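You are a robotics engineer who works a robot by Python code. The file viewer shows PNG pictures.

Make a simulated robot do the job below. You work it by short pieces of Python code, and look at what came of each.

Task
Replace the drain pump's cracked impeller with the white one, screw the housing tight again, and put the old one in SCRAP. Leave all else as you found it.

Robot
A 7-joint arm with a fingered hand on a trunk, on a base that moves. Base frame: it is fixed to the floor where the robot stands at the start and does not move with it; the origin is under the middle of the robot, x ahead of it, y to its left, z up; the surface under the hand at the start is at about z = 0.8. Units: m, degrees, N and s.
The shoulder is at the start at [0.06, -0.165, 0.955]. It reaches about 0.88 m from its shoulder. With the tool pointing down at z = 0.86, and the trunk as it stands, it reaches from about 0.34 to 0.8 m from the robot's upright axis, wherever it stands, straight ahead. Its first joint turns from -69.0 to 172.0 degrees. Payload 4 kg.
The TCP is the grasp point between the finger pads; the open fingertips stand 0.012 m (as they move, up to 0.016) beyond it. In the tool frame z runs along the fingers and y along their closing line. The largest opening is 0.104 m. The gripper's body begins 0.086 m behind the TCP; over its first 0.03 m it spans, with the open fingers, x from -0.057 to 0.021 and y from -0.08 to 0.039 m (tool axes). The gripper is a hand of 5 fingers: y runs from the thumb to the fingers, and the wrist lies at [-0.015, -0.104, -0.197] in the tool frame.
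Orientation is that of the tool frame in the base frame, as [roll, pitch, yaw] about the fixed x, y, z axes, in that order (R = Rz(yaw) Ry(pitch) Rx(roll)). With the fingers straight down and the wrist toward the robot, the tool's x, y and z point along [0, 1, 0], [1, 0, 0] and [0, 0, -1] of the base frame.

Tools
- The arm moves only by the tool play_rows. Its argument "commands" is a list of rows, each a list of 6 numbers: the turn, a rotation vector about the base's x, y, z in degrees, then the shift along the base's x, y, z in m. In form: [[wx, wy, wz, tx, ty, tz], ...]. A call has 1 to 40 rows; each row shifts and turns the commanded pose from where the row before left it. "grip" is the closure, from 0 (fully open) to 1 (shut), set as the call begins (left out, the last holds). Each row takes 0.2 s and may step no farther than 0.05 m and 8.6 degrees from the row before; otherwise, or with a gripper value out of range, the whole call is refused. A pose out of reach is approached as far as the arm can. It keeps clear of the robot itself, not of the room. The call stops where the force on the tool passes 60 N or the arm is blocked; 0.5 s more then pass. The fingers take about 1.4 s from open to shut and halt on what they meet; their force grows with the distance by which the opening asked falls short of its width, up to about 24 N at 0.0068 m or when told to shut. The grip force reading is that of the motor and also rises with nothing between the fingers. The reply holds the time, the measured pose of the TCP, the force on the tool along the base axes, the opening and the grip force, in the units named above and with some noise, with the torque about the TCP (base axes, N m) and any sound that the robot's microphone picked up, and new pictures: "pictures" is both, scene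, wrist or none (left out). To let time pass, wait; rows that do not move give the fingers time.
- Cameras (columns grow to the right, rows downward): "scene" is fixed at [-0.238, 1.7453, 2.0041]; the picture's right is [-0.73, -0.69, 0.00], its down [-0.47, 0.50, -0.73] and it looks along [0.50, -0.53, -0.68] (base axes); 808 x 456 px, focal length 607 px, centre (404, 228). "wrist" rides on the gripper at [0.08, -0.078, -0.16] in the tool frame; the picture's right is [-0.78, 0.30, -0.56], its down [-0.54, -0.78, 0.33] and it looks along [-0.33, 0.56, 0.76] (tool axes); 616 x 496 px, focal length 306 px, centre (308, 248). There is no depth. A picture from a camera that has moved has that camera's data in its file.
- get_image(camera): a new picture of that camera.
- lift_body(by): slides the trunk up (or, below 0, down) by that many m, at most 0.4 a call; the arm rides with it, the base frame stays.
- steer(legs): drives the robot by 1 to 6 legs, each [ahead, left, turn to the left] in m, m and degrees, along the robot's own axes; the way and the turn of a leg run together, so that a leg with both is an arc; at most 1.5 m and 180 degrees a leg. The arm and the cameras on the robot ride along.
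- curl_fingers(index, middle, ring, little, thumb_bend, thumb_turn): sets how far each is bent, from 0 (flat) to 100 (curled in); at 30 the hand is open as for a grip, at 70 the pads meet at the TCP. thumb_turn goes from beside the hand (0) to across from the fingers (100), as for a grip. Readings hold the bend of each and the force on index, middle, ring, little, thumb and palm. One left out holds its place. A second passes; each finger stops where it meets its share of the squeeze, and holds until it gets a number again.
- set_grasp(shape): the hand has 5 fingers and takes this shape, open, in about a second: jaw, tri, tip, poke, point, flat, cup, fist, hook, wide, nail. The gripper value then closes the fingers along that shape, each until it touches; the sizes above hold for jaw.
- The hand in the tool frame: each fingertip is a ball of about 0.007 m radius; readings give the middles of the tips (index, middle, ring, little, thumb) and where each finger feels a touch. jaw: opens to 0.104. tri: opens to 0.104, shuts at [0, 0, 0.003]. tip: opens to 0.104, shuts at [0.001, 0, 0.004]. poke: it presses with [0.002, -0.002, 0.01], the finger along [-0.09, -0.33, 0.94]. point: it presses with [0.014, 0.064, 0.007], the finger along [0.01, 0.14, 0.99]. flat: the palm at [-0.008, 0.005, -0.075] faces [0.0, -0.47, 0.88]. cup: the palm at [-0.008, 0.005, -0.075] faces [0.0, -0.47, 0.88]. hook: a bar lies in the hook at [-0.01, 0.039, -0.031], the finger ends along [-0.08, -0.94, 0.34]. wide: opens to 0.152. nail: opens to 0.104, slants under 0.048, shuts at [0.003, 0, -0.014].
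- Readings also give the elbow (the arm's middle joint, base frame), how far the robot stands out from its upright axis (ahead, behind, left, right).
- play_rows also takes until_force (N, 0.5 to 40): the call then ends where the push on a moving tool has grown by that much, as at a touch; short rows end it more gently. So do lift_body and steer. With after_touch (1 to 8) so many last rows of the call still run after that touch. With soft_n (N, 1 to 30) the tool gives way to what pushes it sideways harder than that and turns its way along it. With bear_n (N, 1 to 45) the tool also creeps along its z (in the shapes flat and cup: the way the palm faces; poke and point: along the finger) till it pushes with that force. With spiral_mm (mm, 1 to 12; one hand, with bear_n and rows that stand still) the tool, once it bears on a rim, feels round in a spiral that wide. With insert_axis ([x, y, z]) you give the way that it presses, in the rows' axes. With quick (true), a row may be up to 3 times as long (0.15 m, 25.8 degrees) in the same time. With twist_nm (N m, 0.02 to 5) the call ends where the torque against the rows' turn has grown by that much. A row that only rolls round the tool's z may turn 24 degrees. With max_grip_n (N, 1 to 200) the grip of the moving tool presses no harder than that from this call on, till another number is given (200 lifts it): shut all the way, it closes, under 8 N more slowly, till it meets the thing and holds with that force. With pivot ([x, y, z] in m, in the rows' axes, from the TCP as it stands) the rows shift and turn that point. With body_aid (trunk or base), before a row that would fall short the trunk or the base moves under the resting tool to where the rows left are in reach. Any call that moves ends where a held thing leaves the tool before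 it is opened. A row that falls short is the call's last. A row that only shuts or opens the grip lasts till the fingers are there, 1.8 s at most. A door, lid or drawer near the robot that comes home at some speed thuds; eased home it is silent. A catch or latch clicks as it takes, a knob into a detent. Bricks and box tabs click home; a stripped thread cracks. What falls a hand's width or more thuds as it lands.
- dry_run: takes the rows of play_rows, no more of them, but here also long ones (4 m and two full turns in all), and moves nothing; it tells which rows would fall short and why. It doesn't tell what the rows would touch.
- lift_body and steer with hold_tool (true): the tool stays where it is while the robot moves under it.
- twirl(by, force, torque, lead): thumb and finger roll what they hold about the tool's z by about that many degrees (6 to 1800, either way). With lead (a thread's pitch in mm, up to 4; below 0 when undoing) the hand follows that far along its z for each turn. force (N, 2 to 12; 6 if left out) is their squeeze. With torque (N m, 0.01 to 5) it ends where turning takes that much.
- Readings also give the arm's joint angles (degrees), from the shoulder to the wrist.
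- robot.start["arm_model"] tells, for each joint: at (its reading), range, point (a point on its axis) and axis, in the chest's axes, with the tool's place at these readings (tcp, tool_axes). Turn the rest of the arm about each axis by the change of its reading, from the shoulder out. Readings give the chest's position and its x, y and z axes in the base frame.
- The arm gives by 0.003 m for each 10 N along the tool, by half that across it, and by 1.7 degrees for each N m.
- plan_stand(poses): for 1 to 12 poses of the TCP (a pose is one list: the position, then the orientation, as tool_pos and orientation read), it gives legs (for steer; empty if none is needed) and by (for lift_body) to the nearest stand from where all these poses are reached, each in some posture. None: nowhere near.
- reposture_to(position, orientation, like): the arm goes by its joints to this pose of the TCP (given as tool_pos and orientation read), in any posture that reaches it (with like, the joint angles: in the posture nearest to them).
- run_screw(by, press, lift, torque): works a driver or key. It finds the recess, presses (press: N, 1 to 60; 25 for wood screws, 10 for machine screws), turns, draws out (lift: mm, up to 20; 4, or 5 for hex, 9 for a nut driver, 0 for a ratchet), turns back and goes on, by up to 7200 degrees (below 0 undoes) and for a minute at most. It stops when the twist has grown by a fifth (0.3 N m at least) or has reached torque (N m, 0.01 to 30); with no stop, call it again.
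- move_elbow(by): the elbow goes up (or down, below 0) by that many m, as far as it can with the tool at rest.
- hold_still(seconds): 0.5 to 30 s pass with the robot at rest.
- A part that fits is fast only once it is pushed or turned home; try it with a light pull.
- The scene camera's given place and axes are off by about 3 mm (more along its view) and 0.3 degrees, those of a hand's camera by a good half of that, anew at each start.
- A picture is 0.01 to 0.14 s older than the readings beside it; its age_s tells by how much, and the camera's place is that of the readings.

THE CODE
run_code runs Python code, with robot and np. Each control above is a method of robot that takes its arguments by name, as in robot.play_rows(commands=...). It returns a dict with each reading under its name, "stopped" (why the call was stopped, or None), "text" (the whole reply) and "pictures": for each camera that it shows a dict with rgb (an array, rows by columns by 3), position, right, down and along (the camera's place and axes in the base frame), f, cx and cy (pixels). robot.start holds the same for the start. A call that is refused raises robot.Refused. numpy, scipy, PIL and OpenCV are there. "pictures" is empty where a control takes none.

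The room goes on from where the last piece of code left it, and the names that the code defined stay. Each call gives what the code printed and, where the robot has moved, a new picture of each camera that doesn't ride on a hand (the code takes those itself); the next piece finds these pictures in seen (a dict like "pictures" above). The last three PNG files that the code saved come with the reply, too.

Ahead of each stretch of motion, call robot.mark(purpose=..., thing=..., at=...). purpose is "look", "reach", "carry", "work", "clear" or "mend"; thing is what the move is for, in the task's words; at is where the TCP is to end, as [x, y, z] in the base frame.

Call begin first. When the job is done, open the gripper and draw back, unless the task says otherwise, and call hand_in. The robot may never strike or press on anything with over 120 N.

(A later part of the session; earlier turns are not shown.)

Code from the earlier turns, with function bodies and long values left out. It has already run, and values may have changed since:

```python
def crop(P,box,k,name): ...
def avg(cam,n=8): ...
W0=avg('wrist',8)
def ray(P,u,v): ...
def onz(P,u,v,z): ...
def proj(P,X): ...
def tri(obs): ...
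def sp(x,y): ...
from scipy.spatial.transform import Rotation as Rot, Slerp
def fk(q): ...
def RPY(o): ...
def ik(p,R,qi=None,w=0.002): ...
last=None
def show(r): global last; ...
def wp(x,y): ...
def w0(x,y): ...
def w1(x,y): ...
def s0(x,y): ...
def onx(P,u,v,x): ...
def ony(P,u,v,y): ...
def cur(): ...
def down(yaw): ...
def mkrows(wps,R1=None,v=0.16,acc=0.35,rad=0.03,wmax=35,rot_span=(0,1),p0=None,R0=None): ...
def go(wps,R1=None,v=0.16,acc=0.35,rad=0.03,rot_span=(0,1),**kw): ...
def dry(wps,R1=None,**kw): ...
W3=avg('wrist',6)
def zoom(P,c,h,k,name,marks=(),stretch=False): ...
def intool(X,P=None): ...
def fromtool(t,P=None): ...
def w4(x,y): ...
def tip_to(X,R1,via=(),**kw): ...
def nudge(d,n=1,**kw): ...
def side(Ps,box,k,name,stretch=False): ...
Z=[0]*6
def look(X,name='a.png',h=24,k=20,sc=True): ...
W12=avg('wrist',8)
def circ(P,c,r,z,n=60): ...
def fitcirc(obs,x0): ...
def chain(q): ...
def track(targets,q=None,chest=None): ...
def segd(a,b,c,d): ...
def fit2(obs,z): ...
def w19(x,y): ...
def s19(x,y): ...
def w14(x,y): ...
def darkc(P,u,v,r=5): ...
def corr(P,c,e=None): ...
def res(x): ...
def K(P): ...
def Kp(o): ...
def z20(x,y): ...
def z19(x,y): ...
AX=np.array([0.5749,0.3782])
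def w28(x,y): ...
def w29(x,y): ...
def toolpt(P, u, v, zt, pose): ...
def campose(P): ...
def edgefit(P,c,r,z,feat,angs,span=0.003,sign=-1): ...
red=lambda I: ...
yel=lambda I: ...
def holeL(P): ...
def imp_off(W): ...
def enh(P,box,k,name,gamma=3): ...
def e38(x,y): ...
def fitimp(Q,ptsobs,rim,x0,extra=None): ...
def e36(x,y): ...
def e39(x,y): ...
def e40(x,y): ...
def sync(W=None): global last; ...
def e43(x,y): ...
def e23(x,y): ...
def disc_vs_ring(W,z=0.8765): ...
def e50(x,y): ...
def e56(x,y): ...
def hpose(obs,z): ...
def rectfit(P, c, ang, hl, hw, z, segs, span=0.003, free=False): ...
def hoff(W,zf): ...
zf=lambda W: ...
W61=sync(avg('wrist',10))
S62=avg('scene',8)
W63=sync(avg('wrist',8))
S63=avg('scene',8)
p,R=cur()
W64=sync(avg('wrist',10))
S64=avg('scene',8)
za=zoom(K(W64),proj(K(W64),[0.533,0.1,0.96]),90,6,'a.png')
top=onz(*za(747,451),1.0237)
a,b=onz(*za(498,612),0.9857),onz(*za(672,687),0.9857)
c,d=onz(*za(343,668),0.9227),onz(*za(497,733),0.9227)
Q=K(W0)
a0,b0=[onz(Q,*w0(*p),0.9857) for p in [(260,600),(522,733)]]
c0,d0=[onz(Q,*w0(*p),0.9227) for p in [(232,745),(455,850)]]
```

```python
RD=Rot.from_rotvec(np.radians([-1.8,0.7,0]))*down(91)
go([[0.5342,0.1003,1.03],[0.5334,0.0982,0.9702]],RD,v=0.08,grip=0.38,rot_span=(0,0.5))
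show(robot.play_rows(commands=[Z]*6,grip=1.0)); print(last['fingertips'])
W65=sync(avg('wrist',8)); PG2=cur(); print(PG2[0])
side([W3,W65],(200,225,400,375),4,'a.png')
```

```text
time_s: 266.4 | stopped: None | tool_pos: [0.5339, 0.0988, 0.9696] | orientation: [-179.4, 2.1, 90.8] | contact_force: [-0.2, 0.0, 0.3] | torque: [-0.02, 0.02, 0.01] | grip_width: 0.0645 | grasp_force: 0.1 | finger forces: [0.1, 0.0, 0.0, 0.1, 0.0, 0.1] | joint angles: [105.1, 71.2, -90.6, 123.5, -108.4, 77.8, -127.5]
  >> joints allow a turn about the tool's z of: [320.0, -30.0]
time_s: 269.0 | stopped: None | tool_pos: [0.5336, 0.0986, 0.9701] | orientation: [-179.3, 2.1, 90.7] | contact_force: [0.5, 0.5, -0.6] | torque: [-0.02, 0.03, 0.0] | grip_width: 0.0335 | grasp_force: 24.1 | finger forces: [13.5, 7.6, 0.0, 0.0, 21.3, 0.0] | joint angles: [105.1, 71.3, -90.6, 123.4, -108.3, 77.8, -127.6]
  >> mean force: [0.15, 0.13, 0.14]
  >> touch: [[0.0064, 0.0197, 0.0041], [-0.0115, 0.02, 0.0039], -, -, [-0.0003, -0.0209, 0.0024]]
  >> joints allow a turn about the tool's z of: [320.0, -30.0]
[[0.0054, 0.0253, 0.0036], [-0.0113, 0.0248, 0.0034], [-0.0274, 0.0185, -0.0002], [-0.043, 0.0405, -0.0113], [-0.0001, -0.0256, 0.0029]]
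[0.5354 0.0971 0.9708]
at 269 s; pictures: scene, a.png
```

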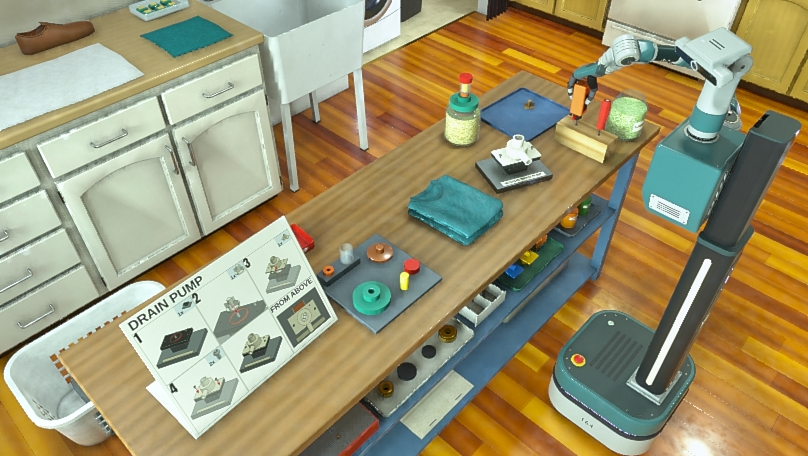

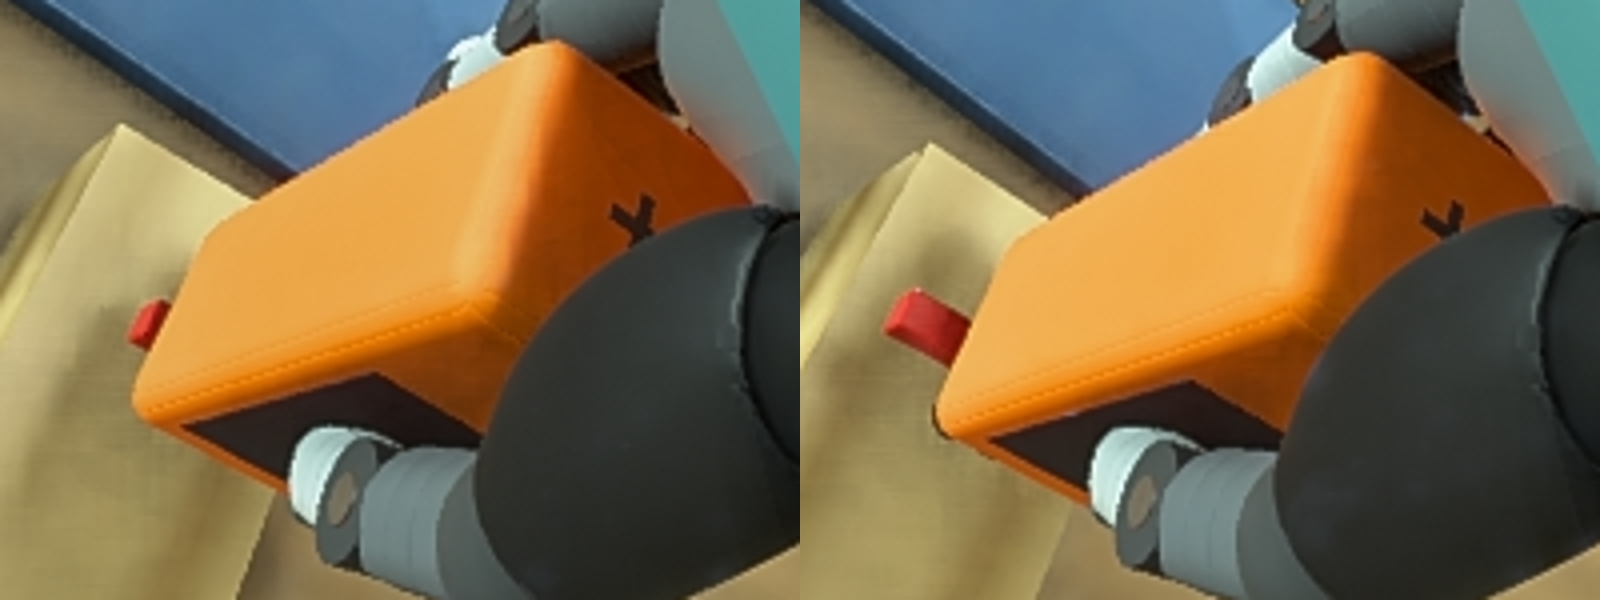

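```python
robot.mark(purpose='carry',thing='electric screwdriver to the right housing screw',at=[0.552,0.326,1.062])
p,R=cur()
go([p+R.apply([0,0,-0.082])],v=0.09)
W66=sync(avg('wrist',10)); S66=avg('scene',10); P66=cur()
za=zoom(K(W66),(215,333),24,20,'a.png',stretch=True)
zb=zoom(S66,(577,119),16,30,'b.png',stretch=True)
```

```text
time_s: 270.6 | stopped: None | tool_pos: [0.536, 0.1011, 1.0528] | orientation: [-179.3, 2.1, 90.8] | contact_force: [0.1, 0.1, -3.7] | torque: [0.02, 0.04, -0.01] | grip_width: 0.0332 | grasp_force: 23.4 | finger forces: [12.9, 8.0, 0.0, 0.0, 20.8, 0.0] | joint angles: [112.5, 67.1, -85.1, 117.7, -99.5, 86.5, -131.2]
  >> touch: [[0.0057, 0.0209, 0.0042], [-0.0108, 0.0211, 0.004], -, -, [-0.0003, -0.0217, 0.0034]]
  >> joints allow a turn about the tool's z of: [160.0, -30.0]
a.png origin (191, 309) k 20
b.png origin (561, 103) k 30
at 271 s; pictures: scene, a.png, b.png
```

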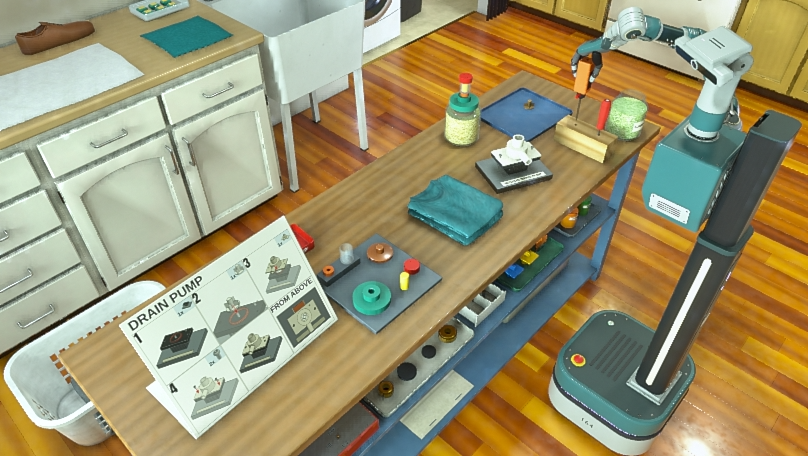

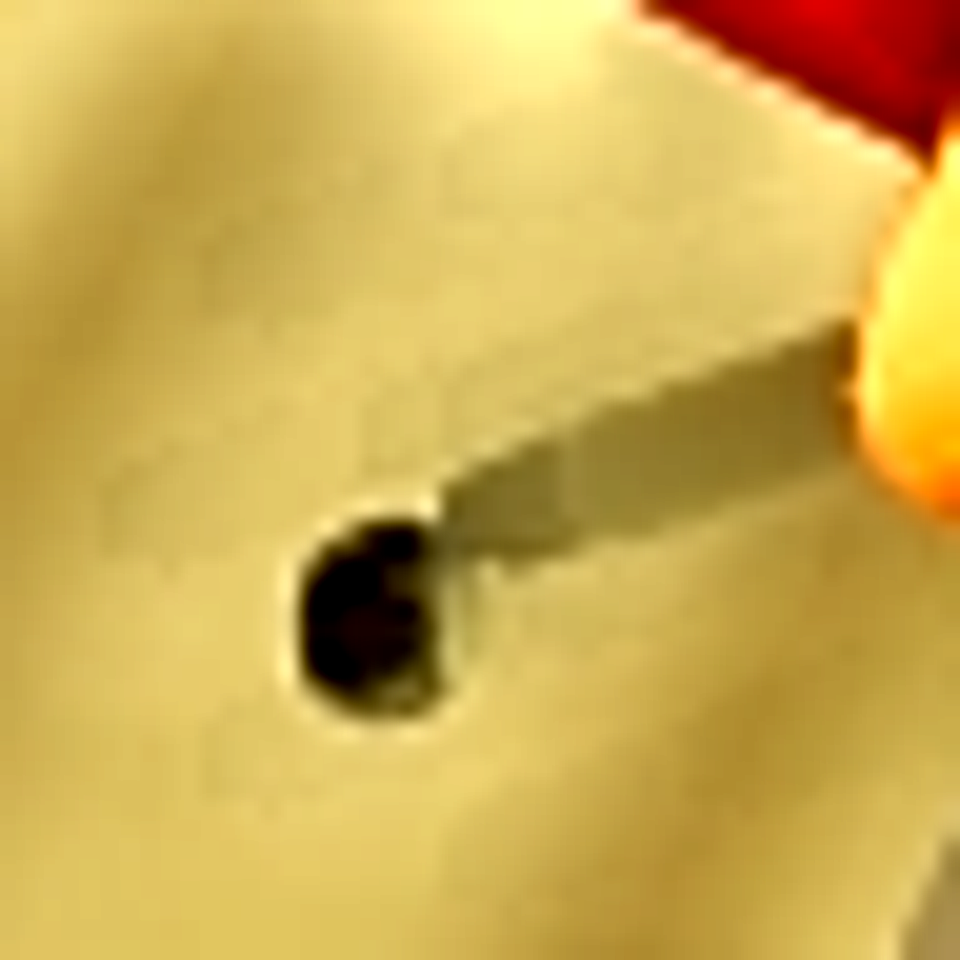

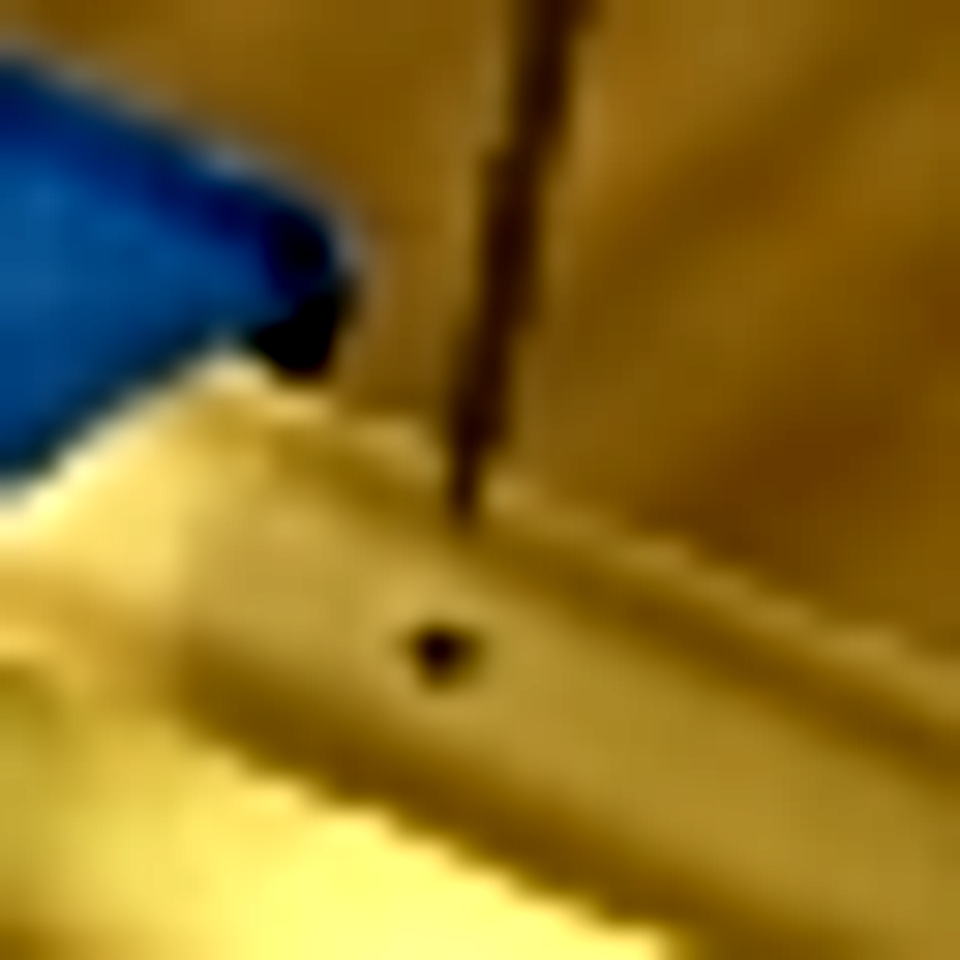

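```python
TIP=toolpt(W66,212.75,336,0.171,campose(W66)); print('TIP',TIP,'first grasp',toolpt(W12,191+495/20,309+535/20,0.171,campose(W12)))
HR=onz(K(W61),90+712/6,215+740/6,0.8845); HL=onz(K(W61),90+266/6,215+183/6,0.8845); print(HR,HL)
print('ref: pin',onz(K(W61),90+768/6,215+582/6,0.881),'flange',rectfit(W61,AX,65.6,0.0677,0.039,0.8765,[('L',-0.034,0.034,-1),('B',0.04,0.063,-1),('F',0.025,0.063,-1),('F',-0.063,-0.03,-1),('R',-0.034,-0.008,-1)]))
t=fromtool(TIP)
tip_to(HR+[0,0,0.010],down(89),via=[[t[0],t[1]+0.01,0.915],[HR[0],HR[1]-0.02,0.92]],v=0.16,rad=0.025)
W67=sync(avg('wrist',10)); S67=avg('scene',10); print('tip',fromtool(TIP))
za=zoom(K(W67),(215,333),20,24,'a.png',stretch=True,marks=[HR,fromtool(TIP)])
zb=zoom(S67,(533,141),16,30,'b.png',stretch=True)
```

```text
TIP [ 0.0045 -0.0011  0.171 ] first grasp [0.0017 0.0005 0.171 ]
[0.5532 0.3272 0.8845] [0.5997 0.4294 0.8845]
ref: pin [0.5811 0.3296 0.881 ] flange (array([0.5749, 0.3787]), np.float64(65.66), array([ 0.2 , -0.  ,  0.  ,  0.01,  0.1 ]))
time_s: 273.1 | stopped: None | tool_pos: [0.5502, 0.3243, 1.0652] | orientation: [-180.0, -0.3, 89.2] | contact_force: [-0.6, 0.4, -4.1] | torque: [0.0, 0.0, 0.03] | grip_width: 0.0332 | grasp_force: 23.6 | finger forces: [12.8, 7.9, 0.0, 0.0, 20.8, 0.0] | joint angles: [115.5, 32.4, -87.9, 110.1, -100.6, 89.8, -101.8]
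  >> touch: [[0.0067, 0.0197, 0.0047], [-0.0108, 0.0208, 0.0033], -, -, [0.0002, -0.0215, 0.0027]]
  >> joints allow a turn about the tool's z of: [130.0, -50.0]
tip [0.5496 0.3281 0.8927]
a.png origin (195, 313) k 24
b.png origin (517, 125) k 30
at 273 s; pictures: scene, a.png, b.png
```

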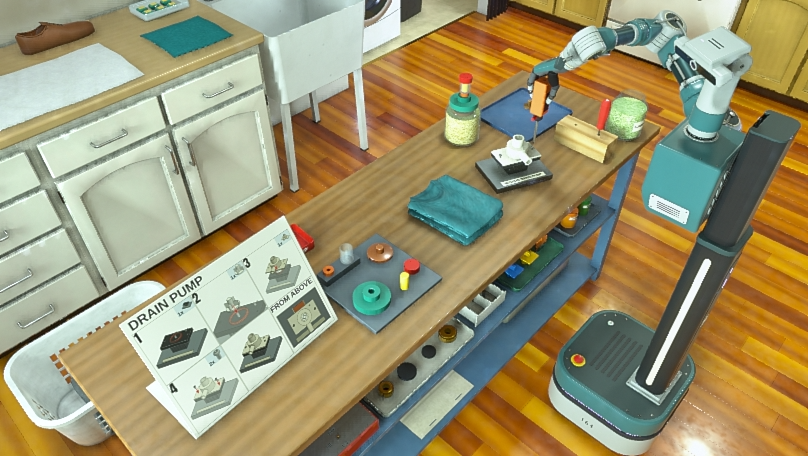

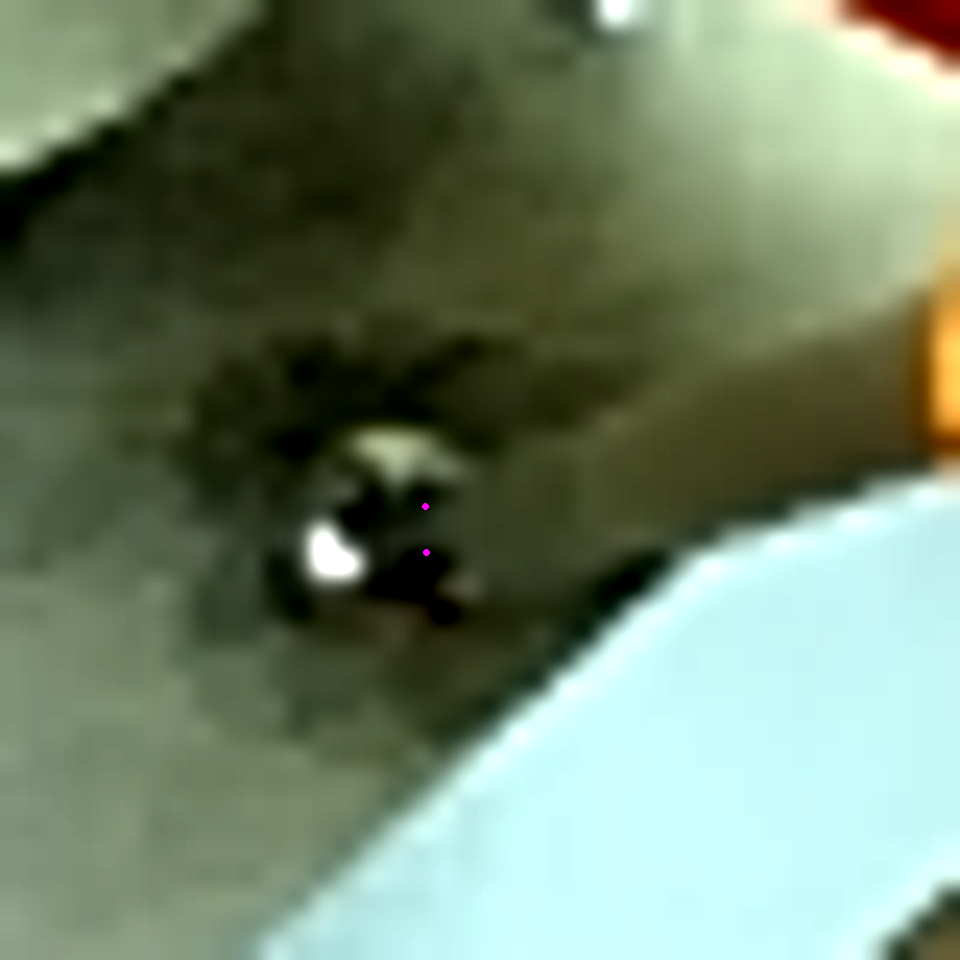

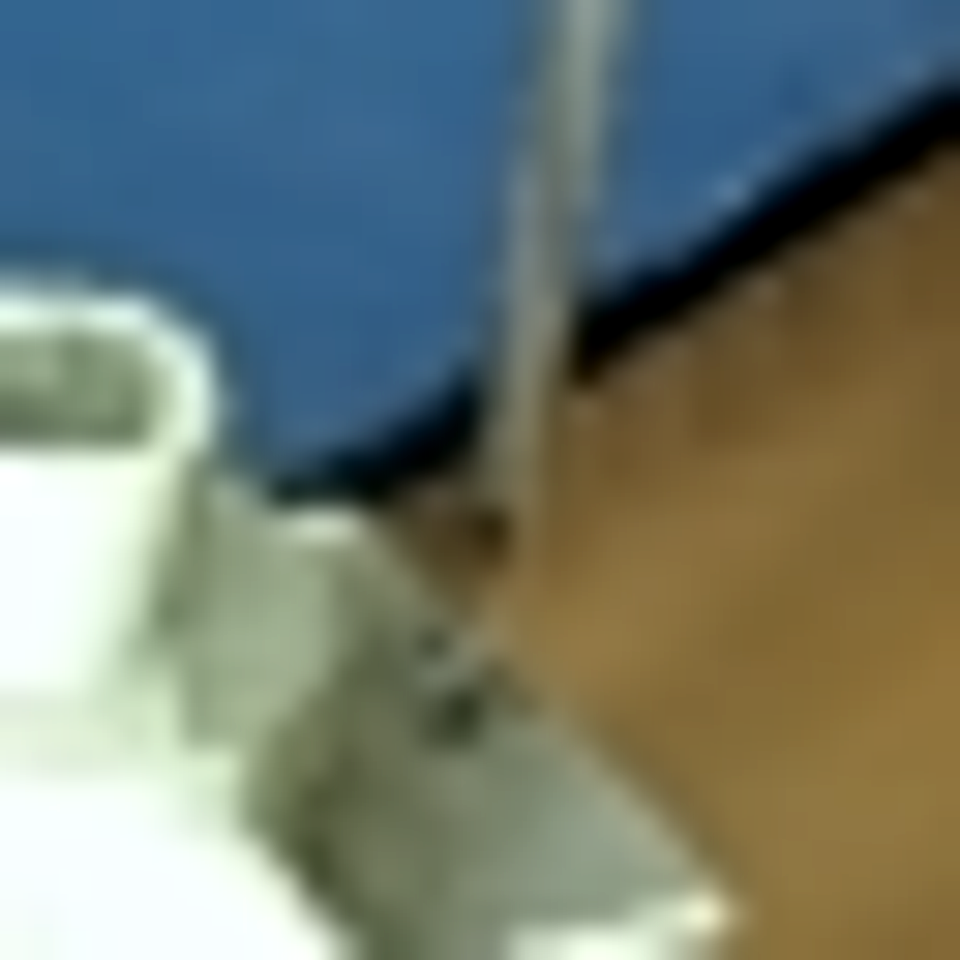

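```python
h=onz(*za(403,518),0.8845); t=onz(*za(428,558),fromtool(TIP)[2]); print(h,t,h-t)
robot.mark(purpose='reach',thing='right housing screw',at=[0.553,0.324,1.062])
d=h-t; nudge([d[0],d[1],-0.0015],2)
W68=sync(avg('wrist',10)); S68=avg('scene',10); print('tip',fromtool(TIP))
za=zoom(K(W68),(215,333),20,24,'a.png',stretch=True,marks=[fromtool(TIP),[*fromtool(TIP)[:2],0.8845]])
zb=zoom(S68,(533,141),16,30,'b.png',stretch=True)
```

```text
[0.5524 0.3278 0.8845] [0.5494 0.3279 0.8927] [ 0.003  -0.0001 -0.0082]
time_s: 273.8 | stopped: None | tool_pos: [0.5537, 0.3221, 1.0635] | orientation: [-179.9, -0.3, 89.2] | contact_force: [-0.1, -0.5, -3.4] | torque: [0.02, 0.01, -0.02] | grip_width: 0.0332 | grasp_force: 23.7 | finger forces: [12.7, 8.0, 0.0, 0.0, 20.9, 0.1] | joint angles: [115.3, 32.4, -88.0, 109.6, -100.9, 89.6, -102.2]
  >> touch: [[0.0061, 0.0196, 0.0036], [-0.0111, 0.0214, 0.0042], -, -, [-0.0005, -0.0217, 0.0028]]
  >> joints allow a turn about the tool's z of: [130.0, -50.0]
tip [0.5535 0.3276 0.8919]
a.png origin (195, 313) k 24
b.png origin (517, 125) k 30
at 274 s; pictures: scene, a.png, b.png
```

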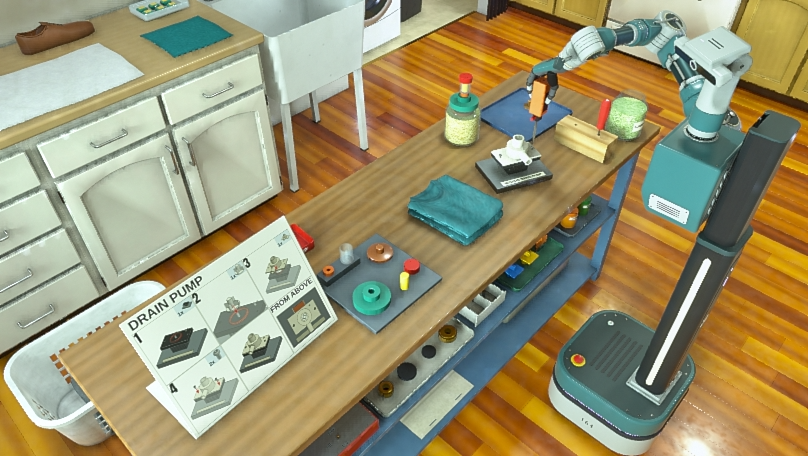

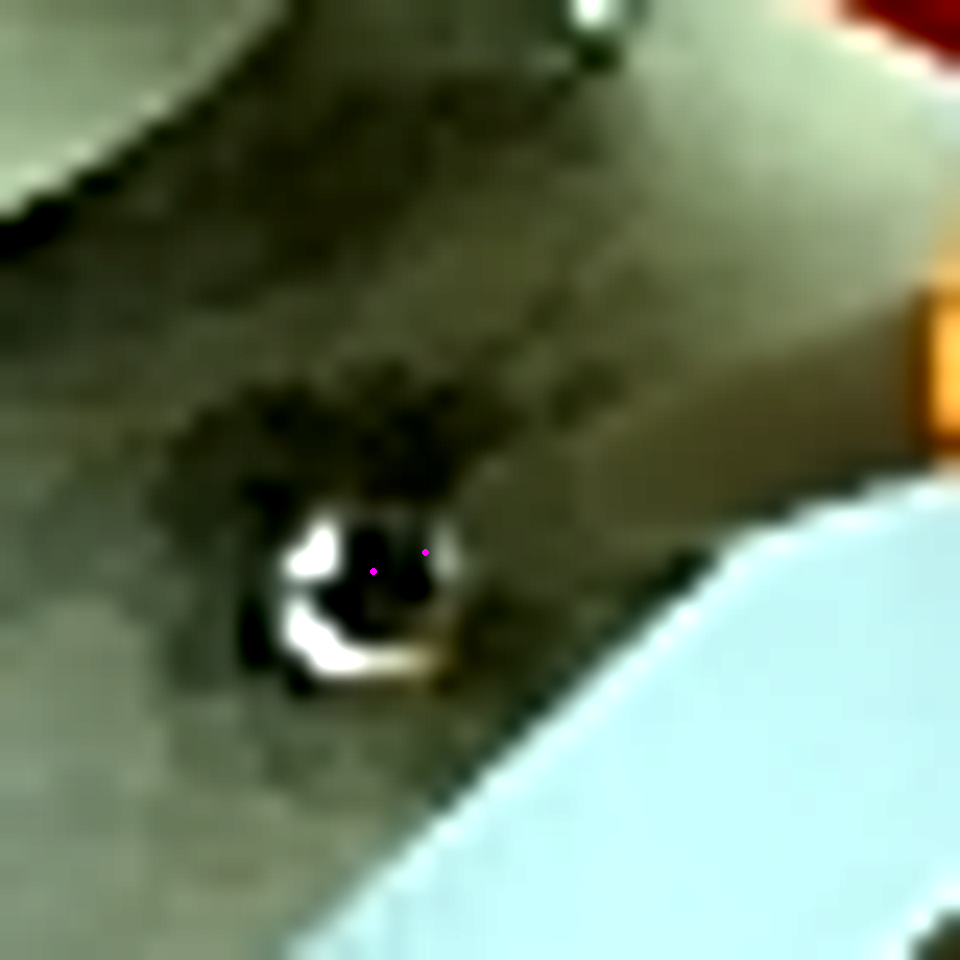

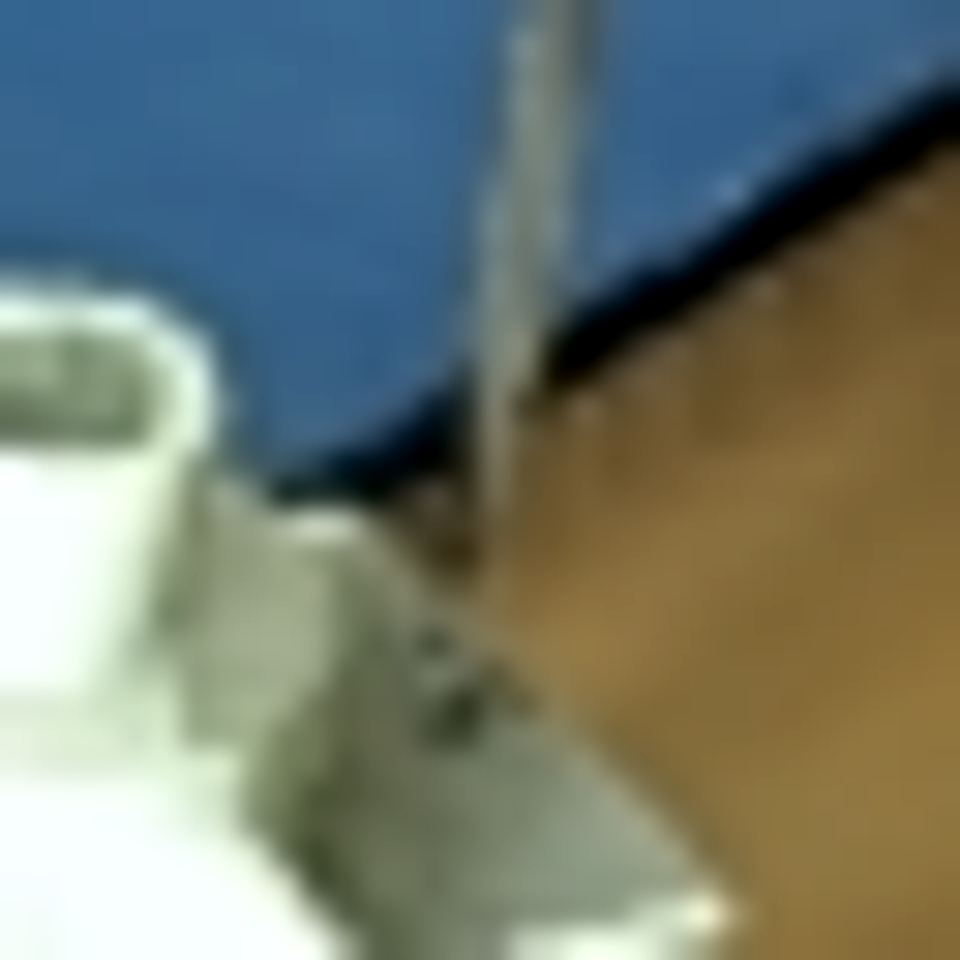

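```python
robot.mark(purpose='work',thing='right housing screw',at=[0.5537,0.3225,1.046])
r=robot.run_screw(by=5400, press=12, lift=4)
show(r)
print(r['text'])
W=avg('wrist',3)
from PIL import Image
Image.fromarray(W['rgb'].astype('uint8')).save('w.png')
za=zoom(K(W),(215,333),45,12,'z.png')
```

```text
time_s: 349.0 | stopped: None | tool_pos: [0.5546, 0.3245, 1.0275] | orientation: [179.2, 1.5, 90.0] | contact_force: [0.3, -0.4, -2.5] | torque: [-0.1, -0.01, 0.16] | grip_width: 0.0332 | grasp_force: 24.2 | finger forces: [12.4, 10.7, 3.3, 0.1, 26.4, 2.2] | joint angles: [112.0, 31.9, -89.9, 112.7, -105.9, 88.8, -99.9]
  >> touch: [[0.0054, 0.0184, 0.0043], [-0.0121, 0.026, 0.0051], [-0.0231, 0.0145, -0.0019], -, [-0.0084, -0.0223, 0.002]]
  >> turned: 0.0
time_s: 349.0
tool_pos: [0.5546, 0.3245, 1.0275]
orientation: [179.2, 1.5, 90.0]
contact_force: [0.3, -0.4, -2.5]
torque: [-0.1, -0.01, 0.16]
grip_width: 0.0332
grasp_force: 24.2
shape: jaw
bend: [59.0, 52.0, 64.0, 46.0, 58.0, 100.0]
finger forces: [12.4, 10.7, 3.3, 0.1, 26.4, 2.2]
fingertips: [[0.0072, 0.0227, 0.0041], [-0.0102, 0.0295, 0.0056], [-0.0281, 0.0151, -0.0014], [-0.043, 0.0405, -0.0113], [-0.0099, -0.0257, 0.0024]]
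touch: [[0.0054, 0.0184, 0.0043], [-0.0121, 0.026, 0.0051], [-0.0231, 0.0145, -0.0019], -, [-0.0084, -0.0223, 0.002]]
joint angles: [112.0, 31.9, -89.9, 112.7, -105.9, 88.8, -99.9]
elbow: [0.3791, 0.006, 1.2001]
trunk travel left (down, up): [-0.582, 0.328]
robot x, y, heading: [0.0418, 0.3342, -0.1]
stands out: [0.577, 0.24, 0.24, 0.391]
chest position: [0.0433, 0.3312, 1.0869]
chest axes: [[1.0, 0.0001, -0.0029], [-0.0001, 1.0, 0.0019], [0.0029, -0.0019, 1.0]]
turned: 0.0
z.png origin (170, 288) k 12
at 349 s; pictures: scene, w.png, z.png
```

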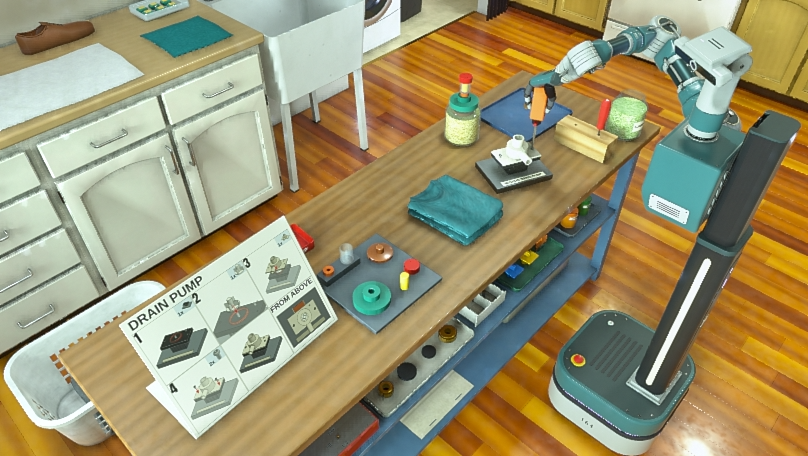

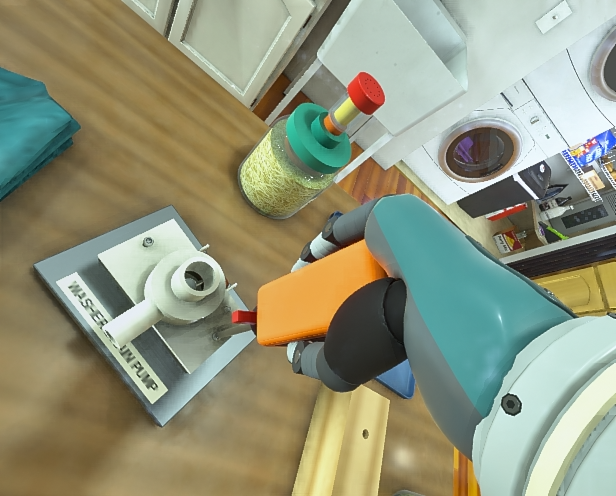

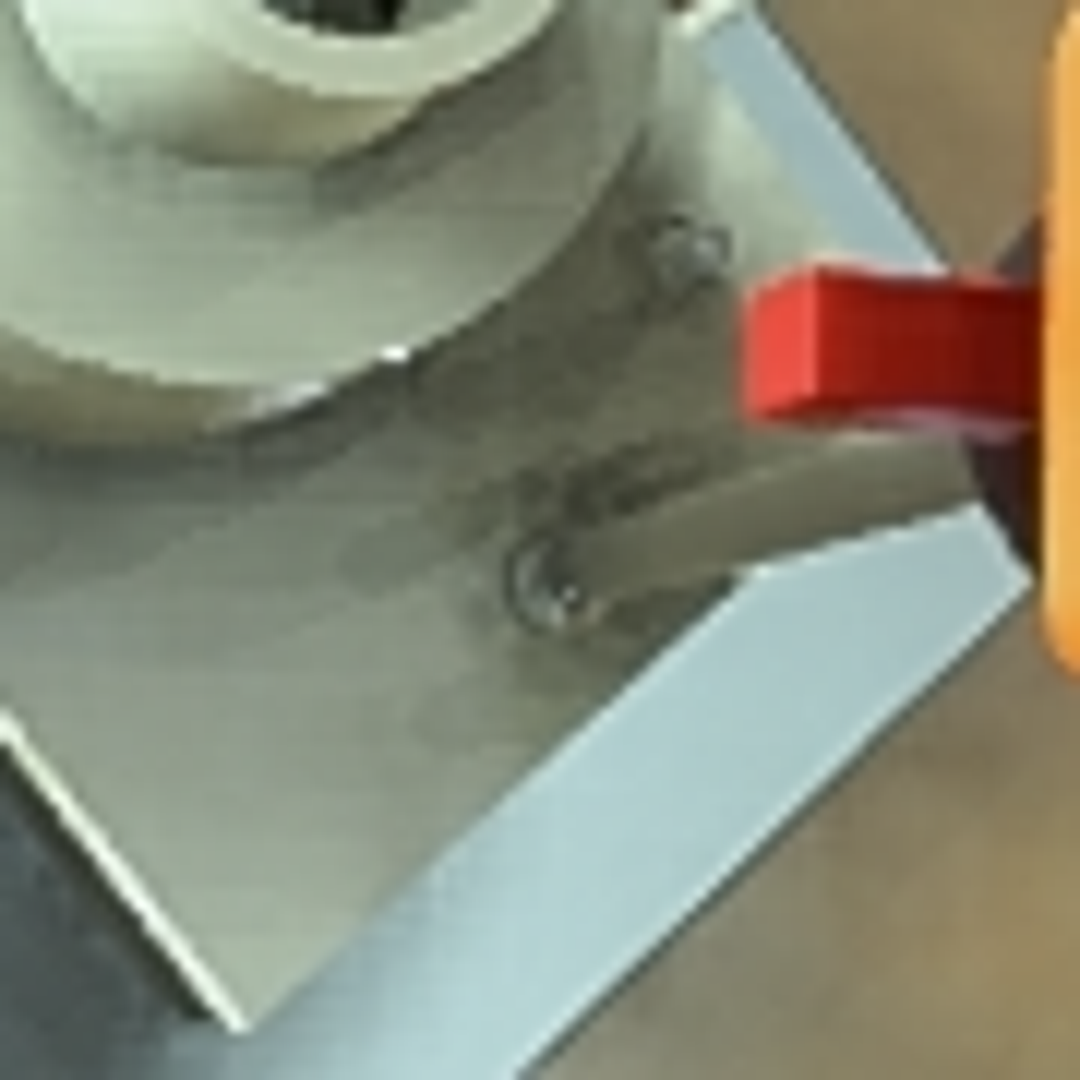

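```python
import inspect
W69=avg('wrist',10); S69=avg('scene',10)
print(campose(W68)[0],campose(W69)[0], HR, HL)
im=np.hstack([W68['rgb'][180:420,90:420],W69['rgb'][180:420,90:420]])
Image.fromarray(im).resize((im.shape[1]*3,im.shape[0]*3),Image.BICUBIC).save('cmp.png')
for zt in (0.171,0.165,0.16,0.152):
    print(zt, proj(K(W69),fromtool([0.0045,-0.0011,zt],campose(W69))))
za=zoom(K(W69),(215,333),20,24,'z.png',marks=[[HR[0],HR[1],z] for z in (0.8845,0.879,0.876)],stretch=True)
im=np.hstack([S68['rgb'][60:200,470:600],S69['rgb'][60:200,470:600]])
Image.fromarray(im).resize((im.shape[1]*6,im.shape[0]*6),Image.BICUBIC).save('cmps.png')
```

```text
[0.5549 0.3222 1.0629] [0.5534 0.3262 1.0277] [0.5532 0.3272 0.8845] [0.5997 0.4294 0.8845]
0.171 [212.719  335.9694]
0.165 [214.5632 335.3023]
0.16 [216.1409 334.7316]
0.152 [218.7459 333.7892]
z.png origin (195, 313) k 24
at 349 s; pictures: cmp.png, z.png, cmps.png
```

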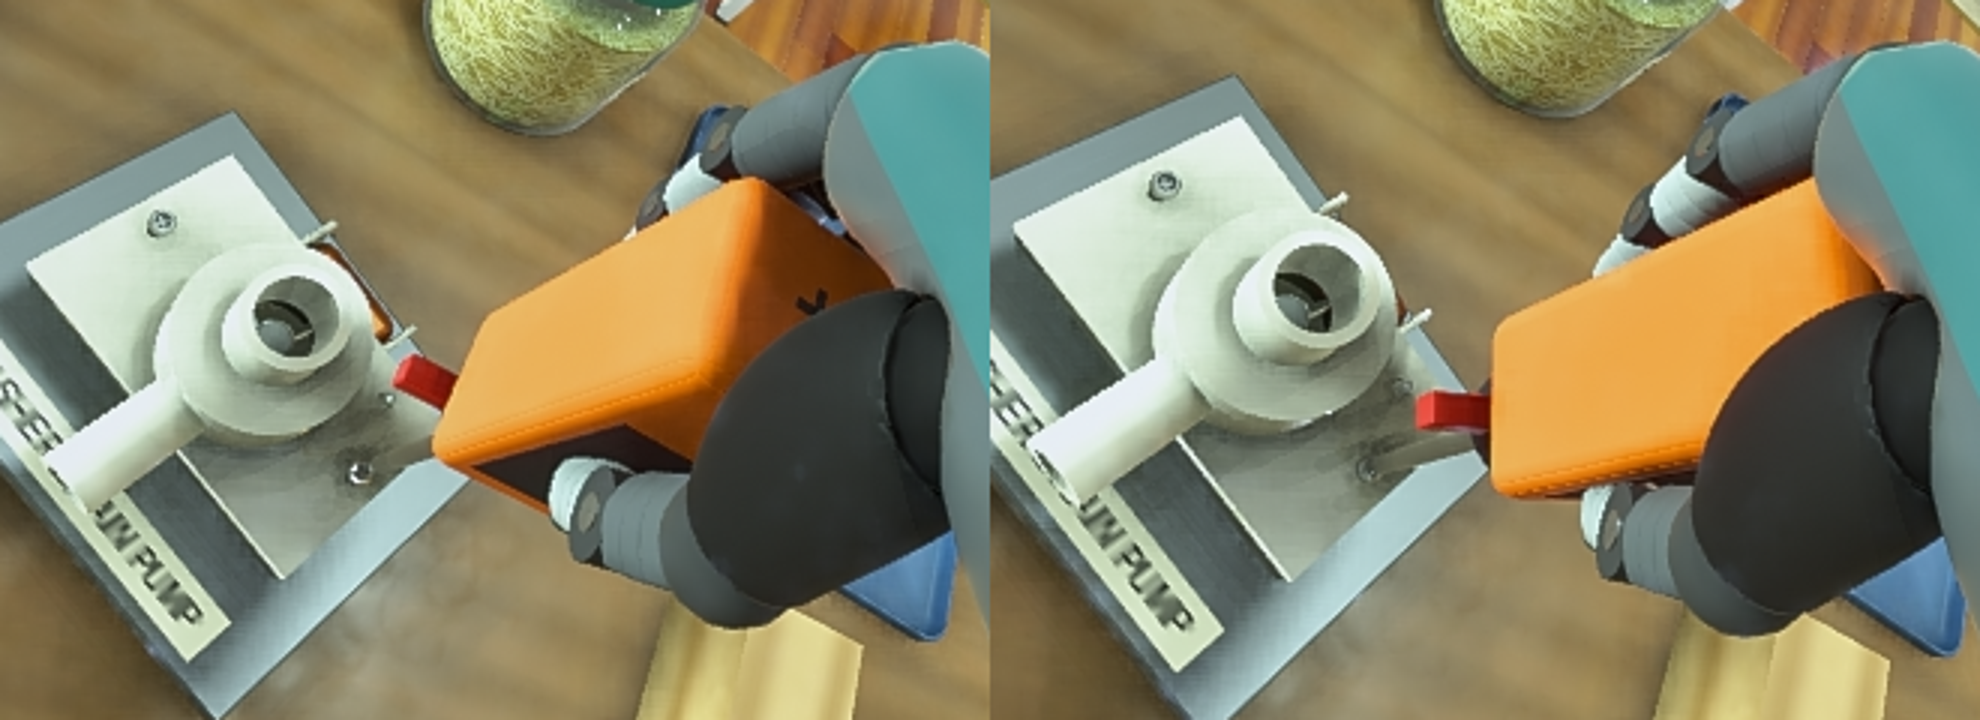

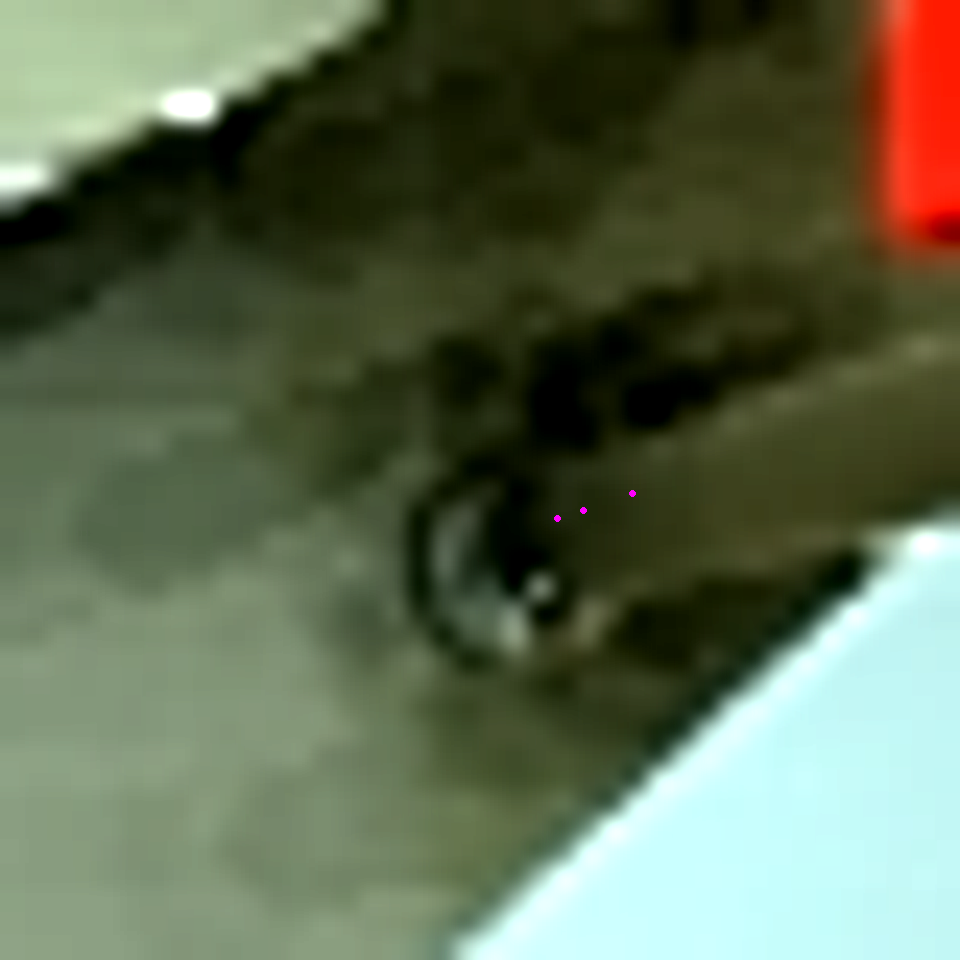

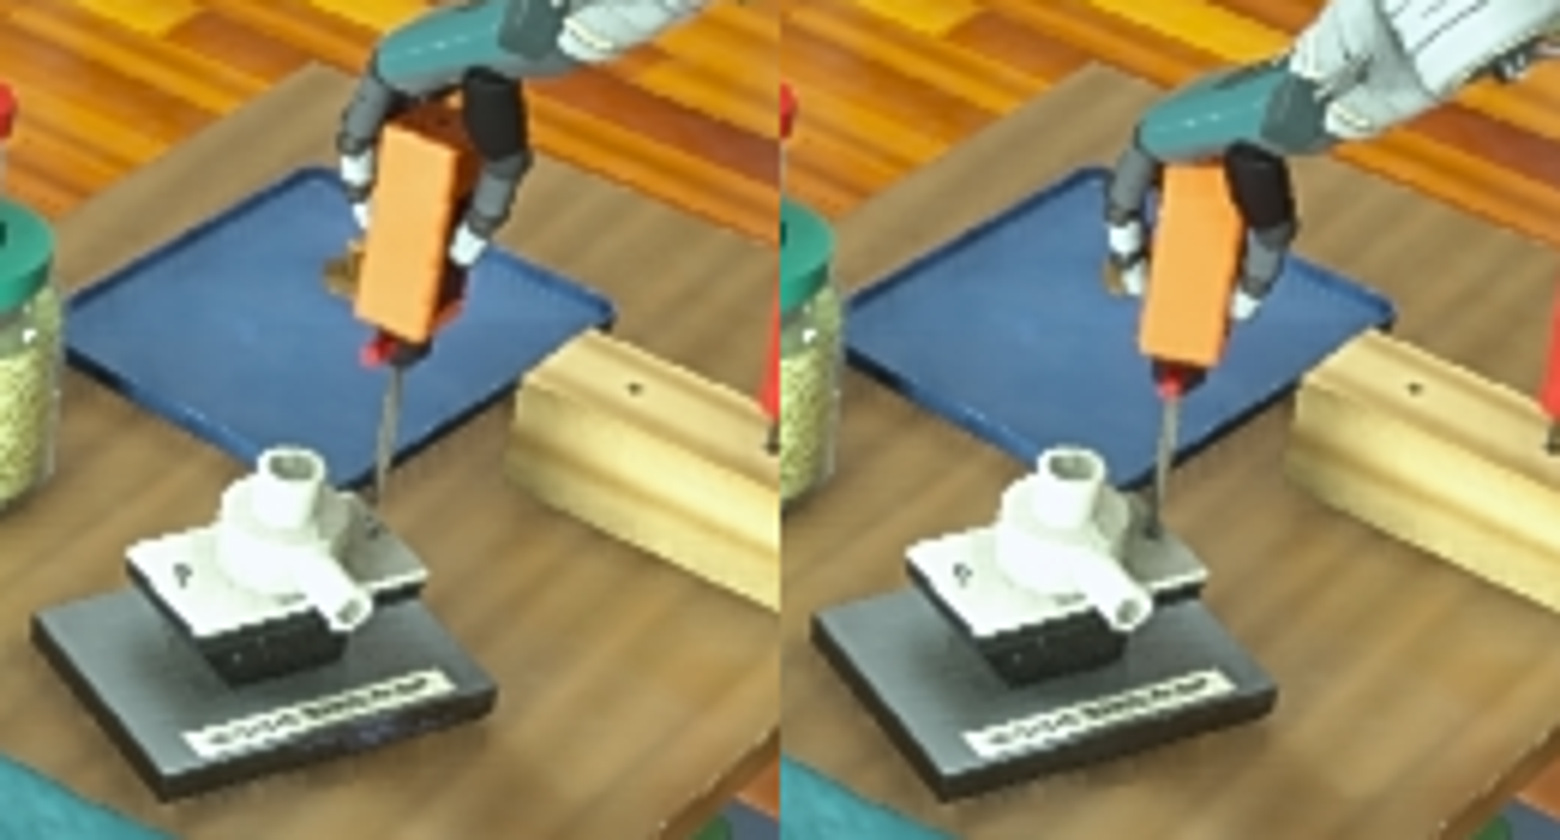

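```python
sa=zoom(S69,(537,122),36,14,'s1.png',marks=[[HR[0],HR[1],z] for z in (0.879,0.91,0.95,1.0,1.05)])
wa=zoom(K(W69),(260,310),60,9,'w1.png',marks=[[HR[0],HR[1],z] for z in (0.879,0.91,0.95,1.0)])
wb=zoom(K(W68),(260,310),60,9,'w0.png',marks=[[HR[0],HR[1],z] for z in (0.879,0.91,0.95,1.0)])
```

```text
s1.png origin (501, 86) k 14
w1.png origin (200, 250) k 9
w0.png origin (200, 250) k 9
at 349 s; pictures: s1.png, w1.png, w0.png
```

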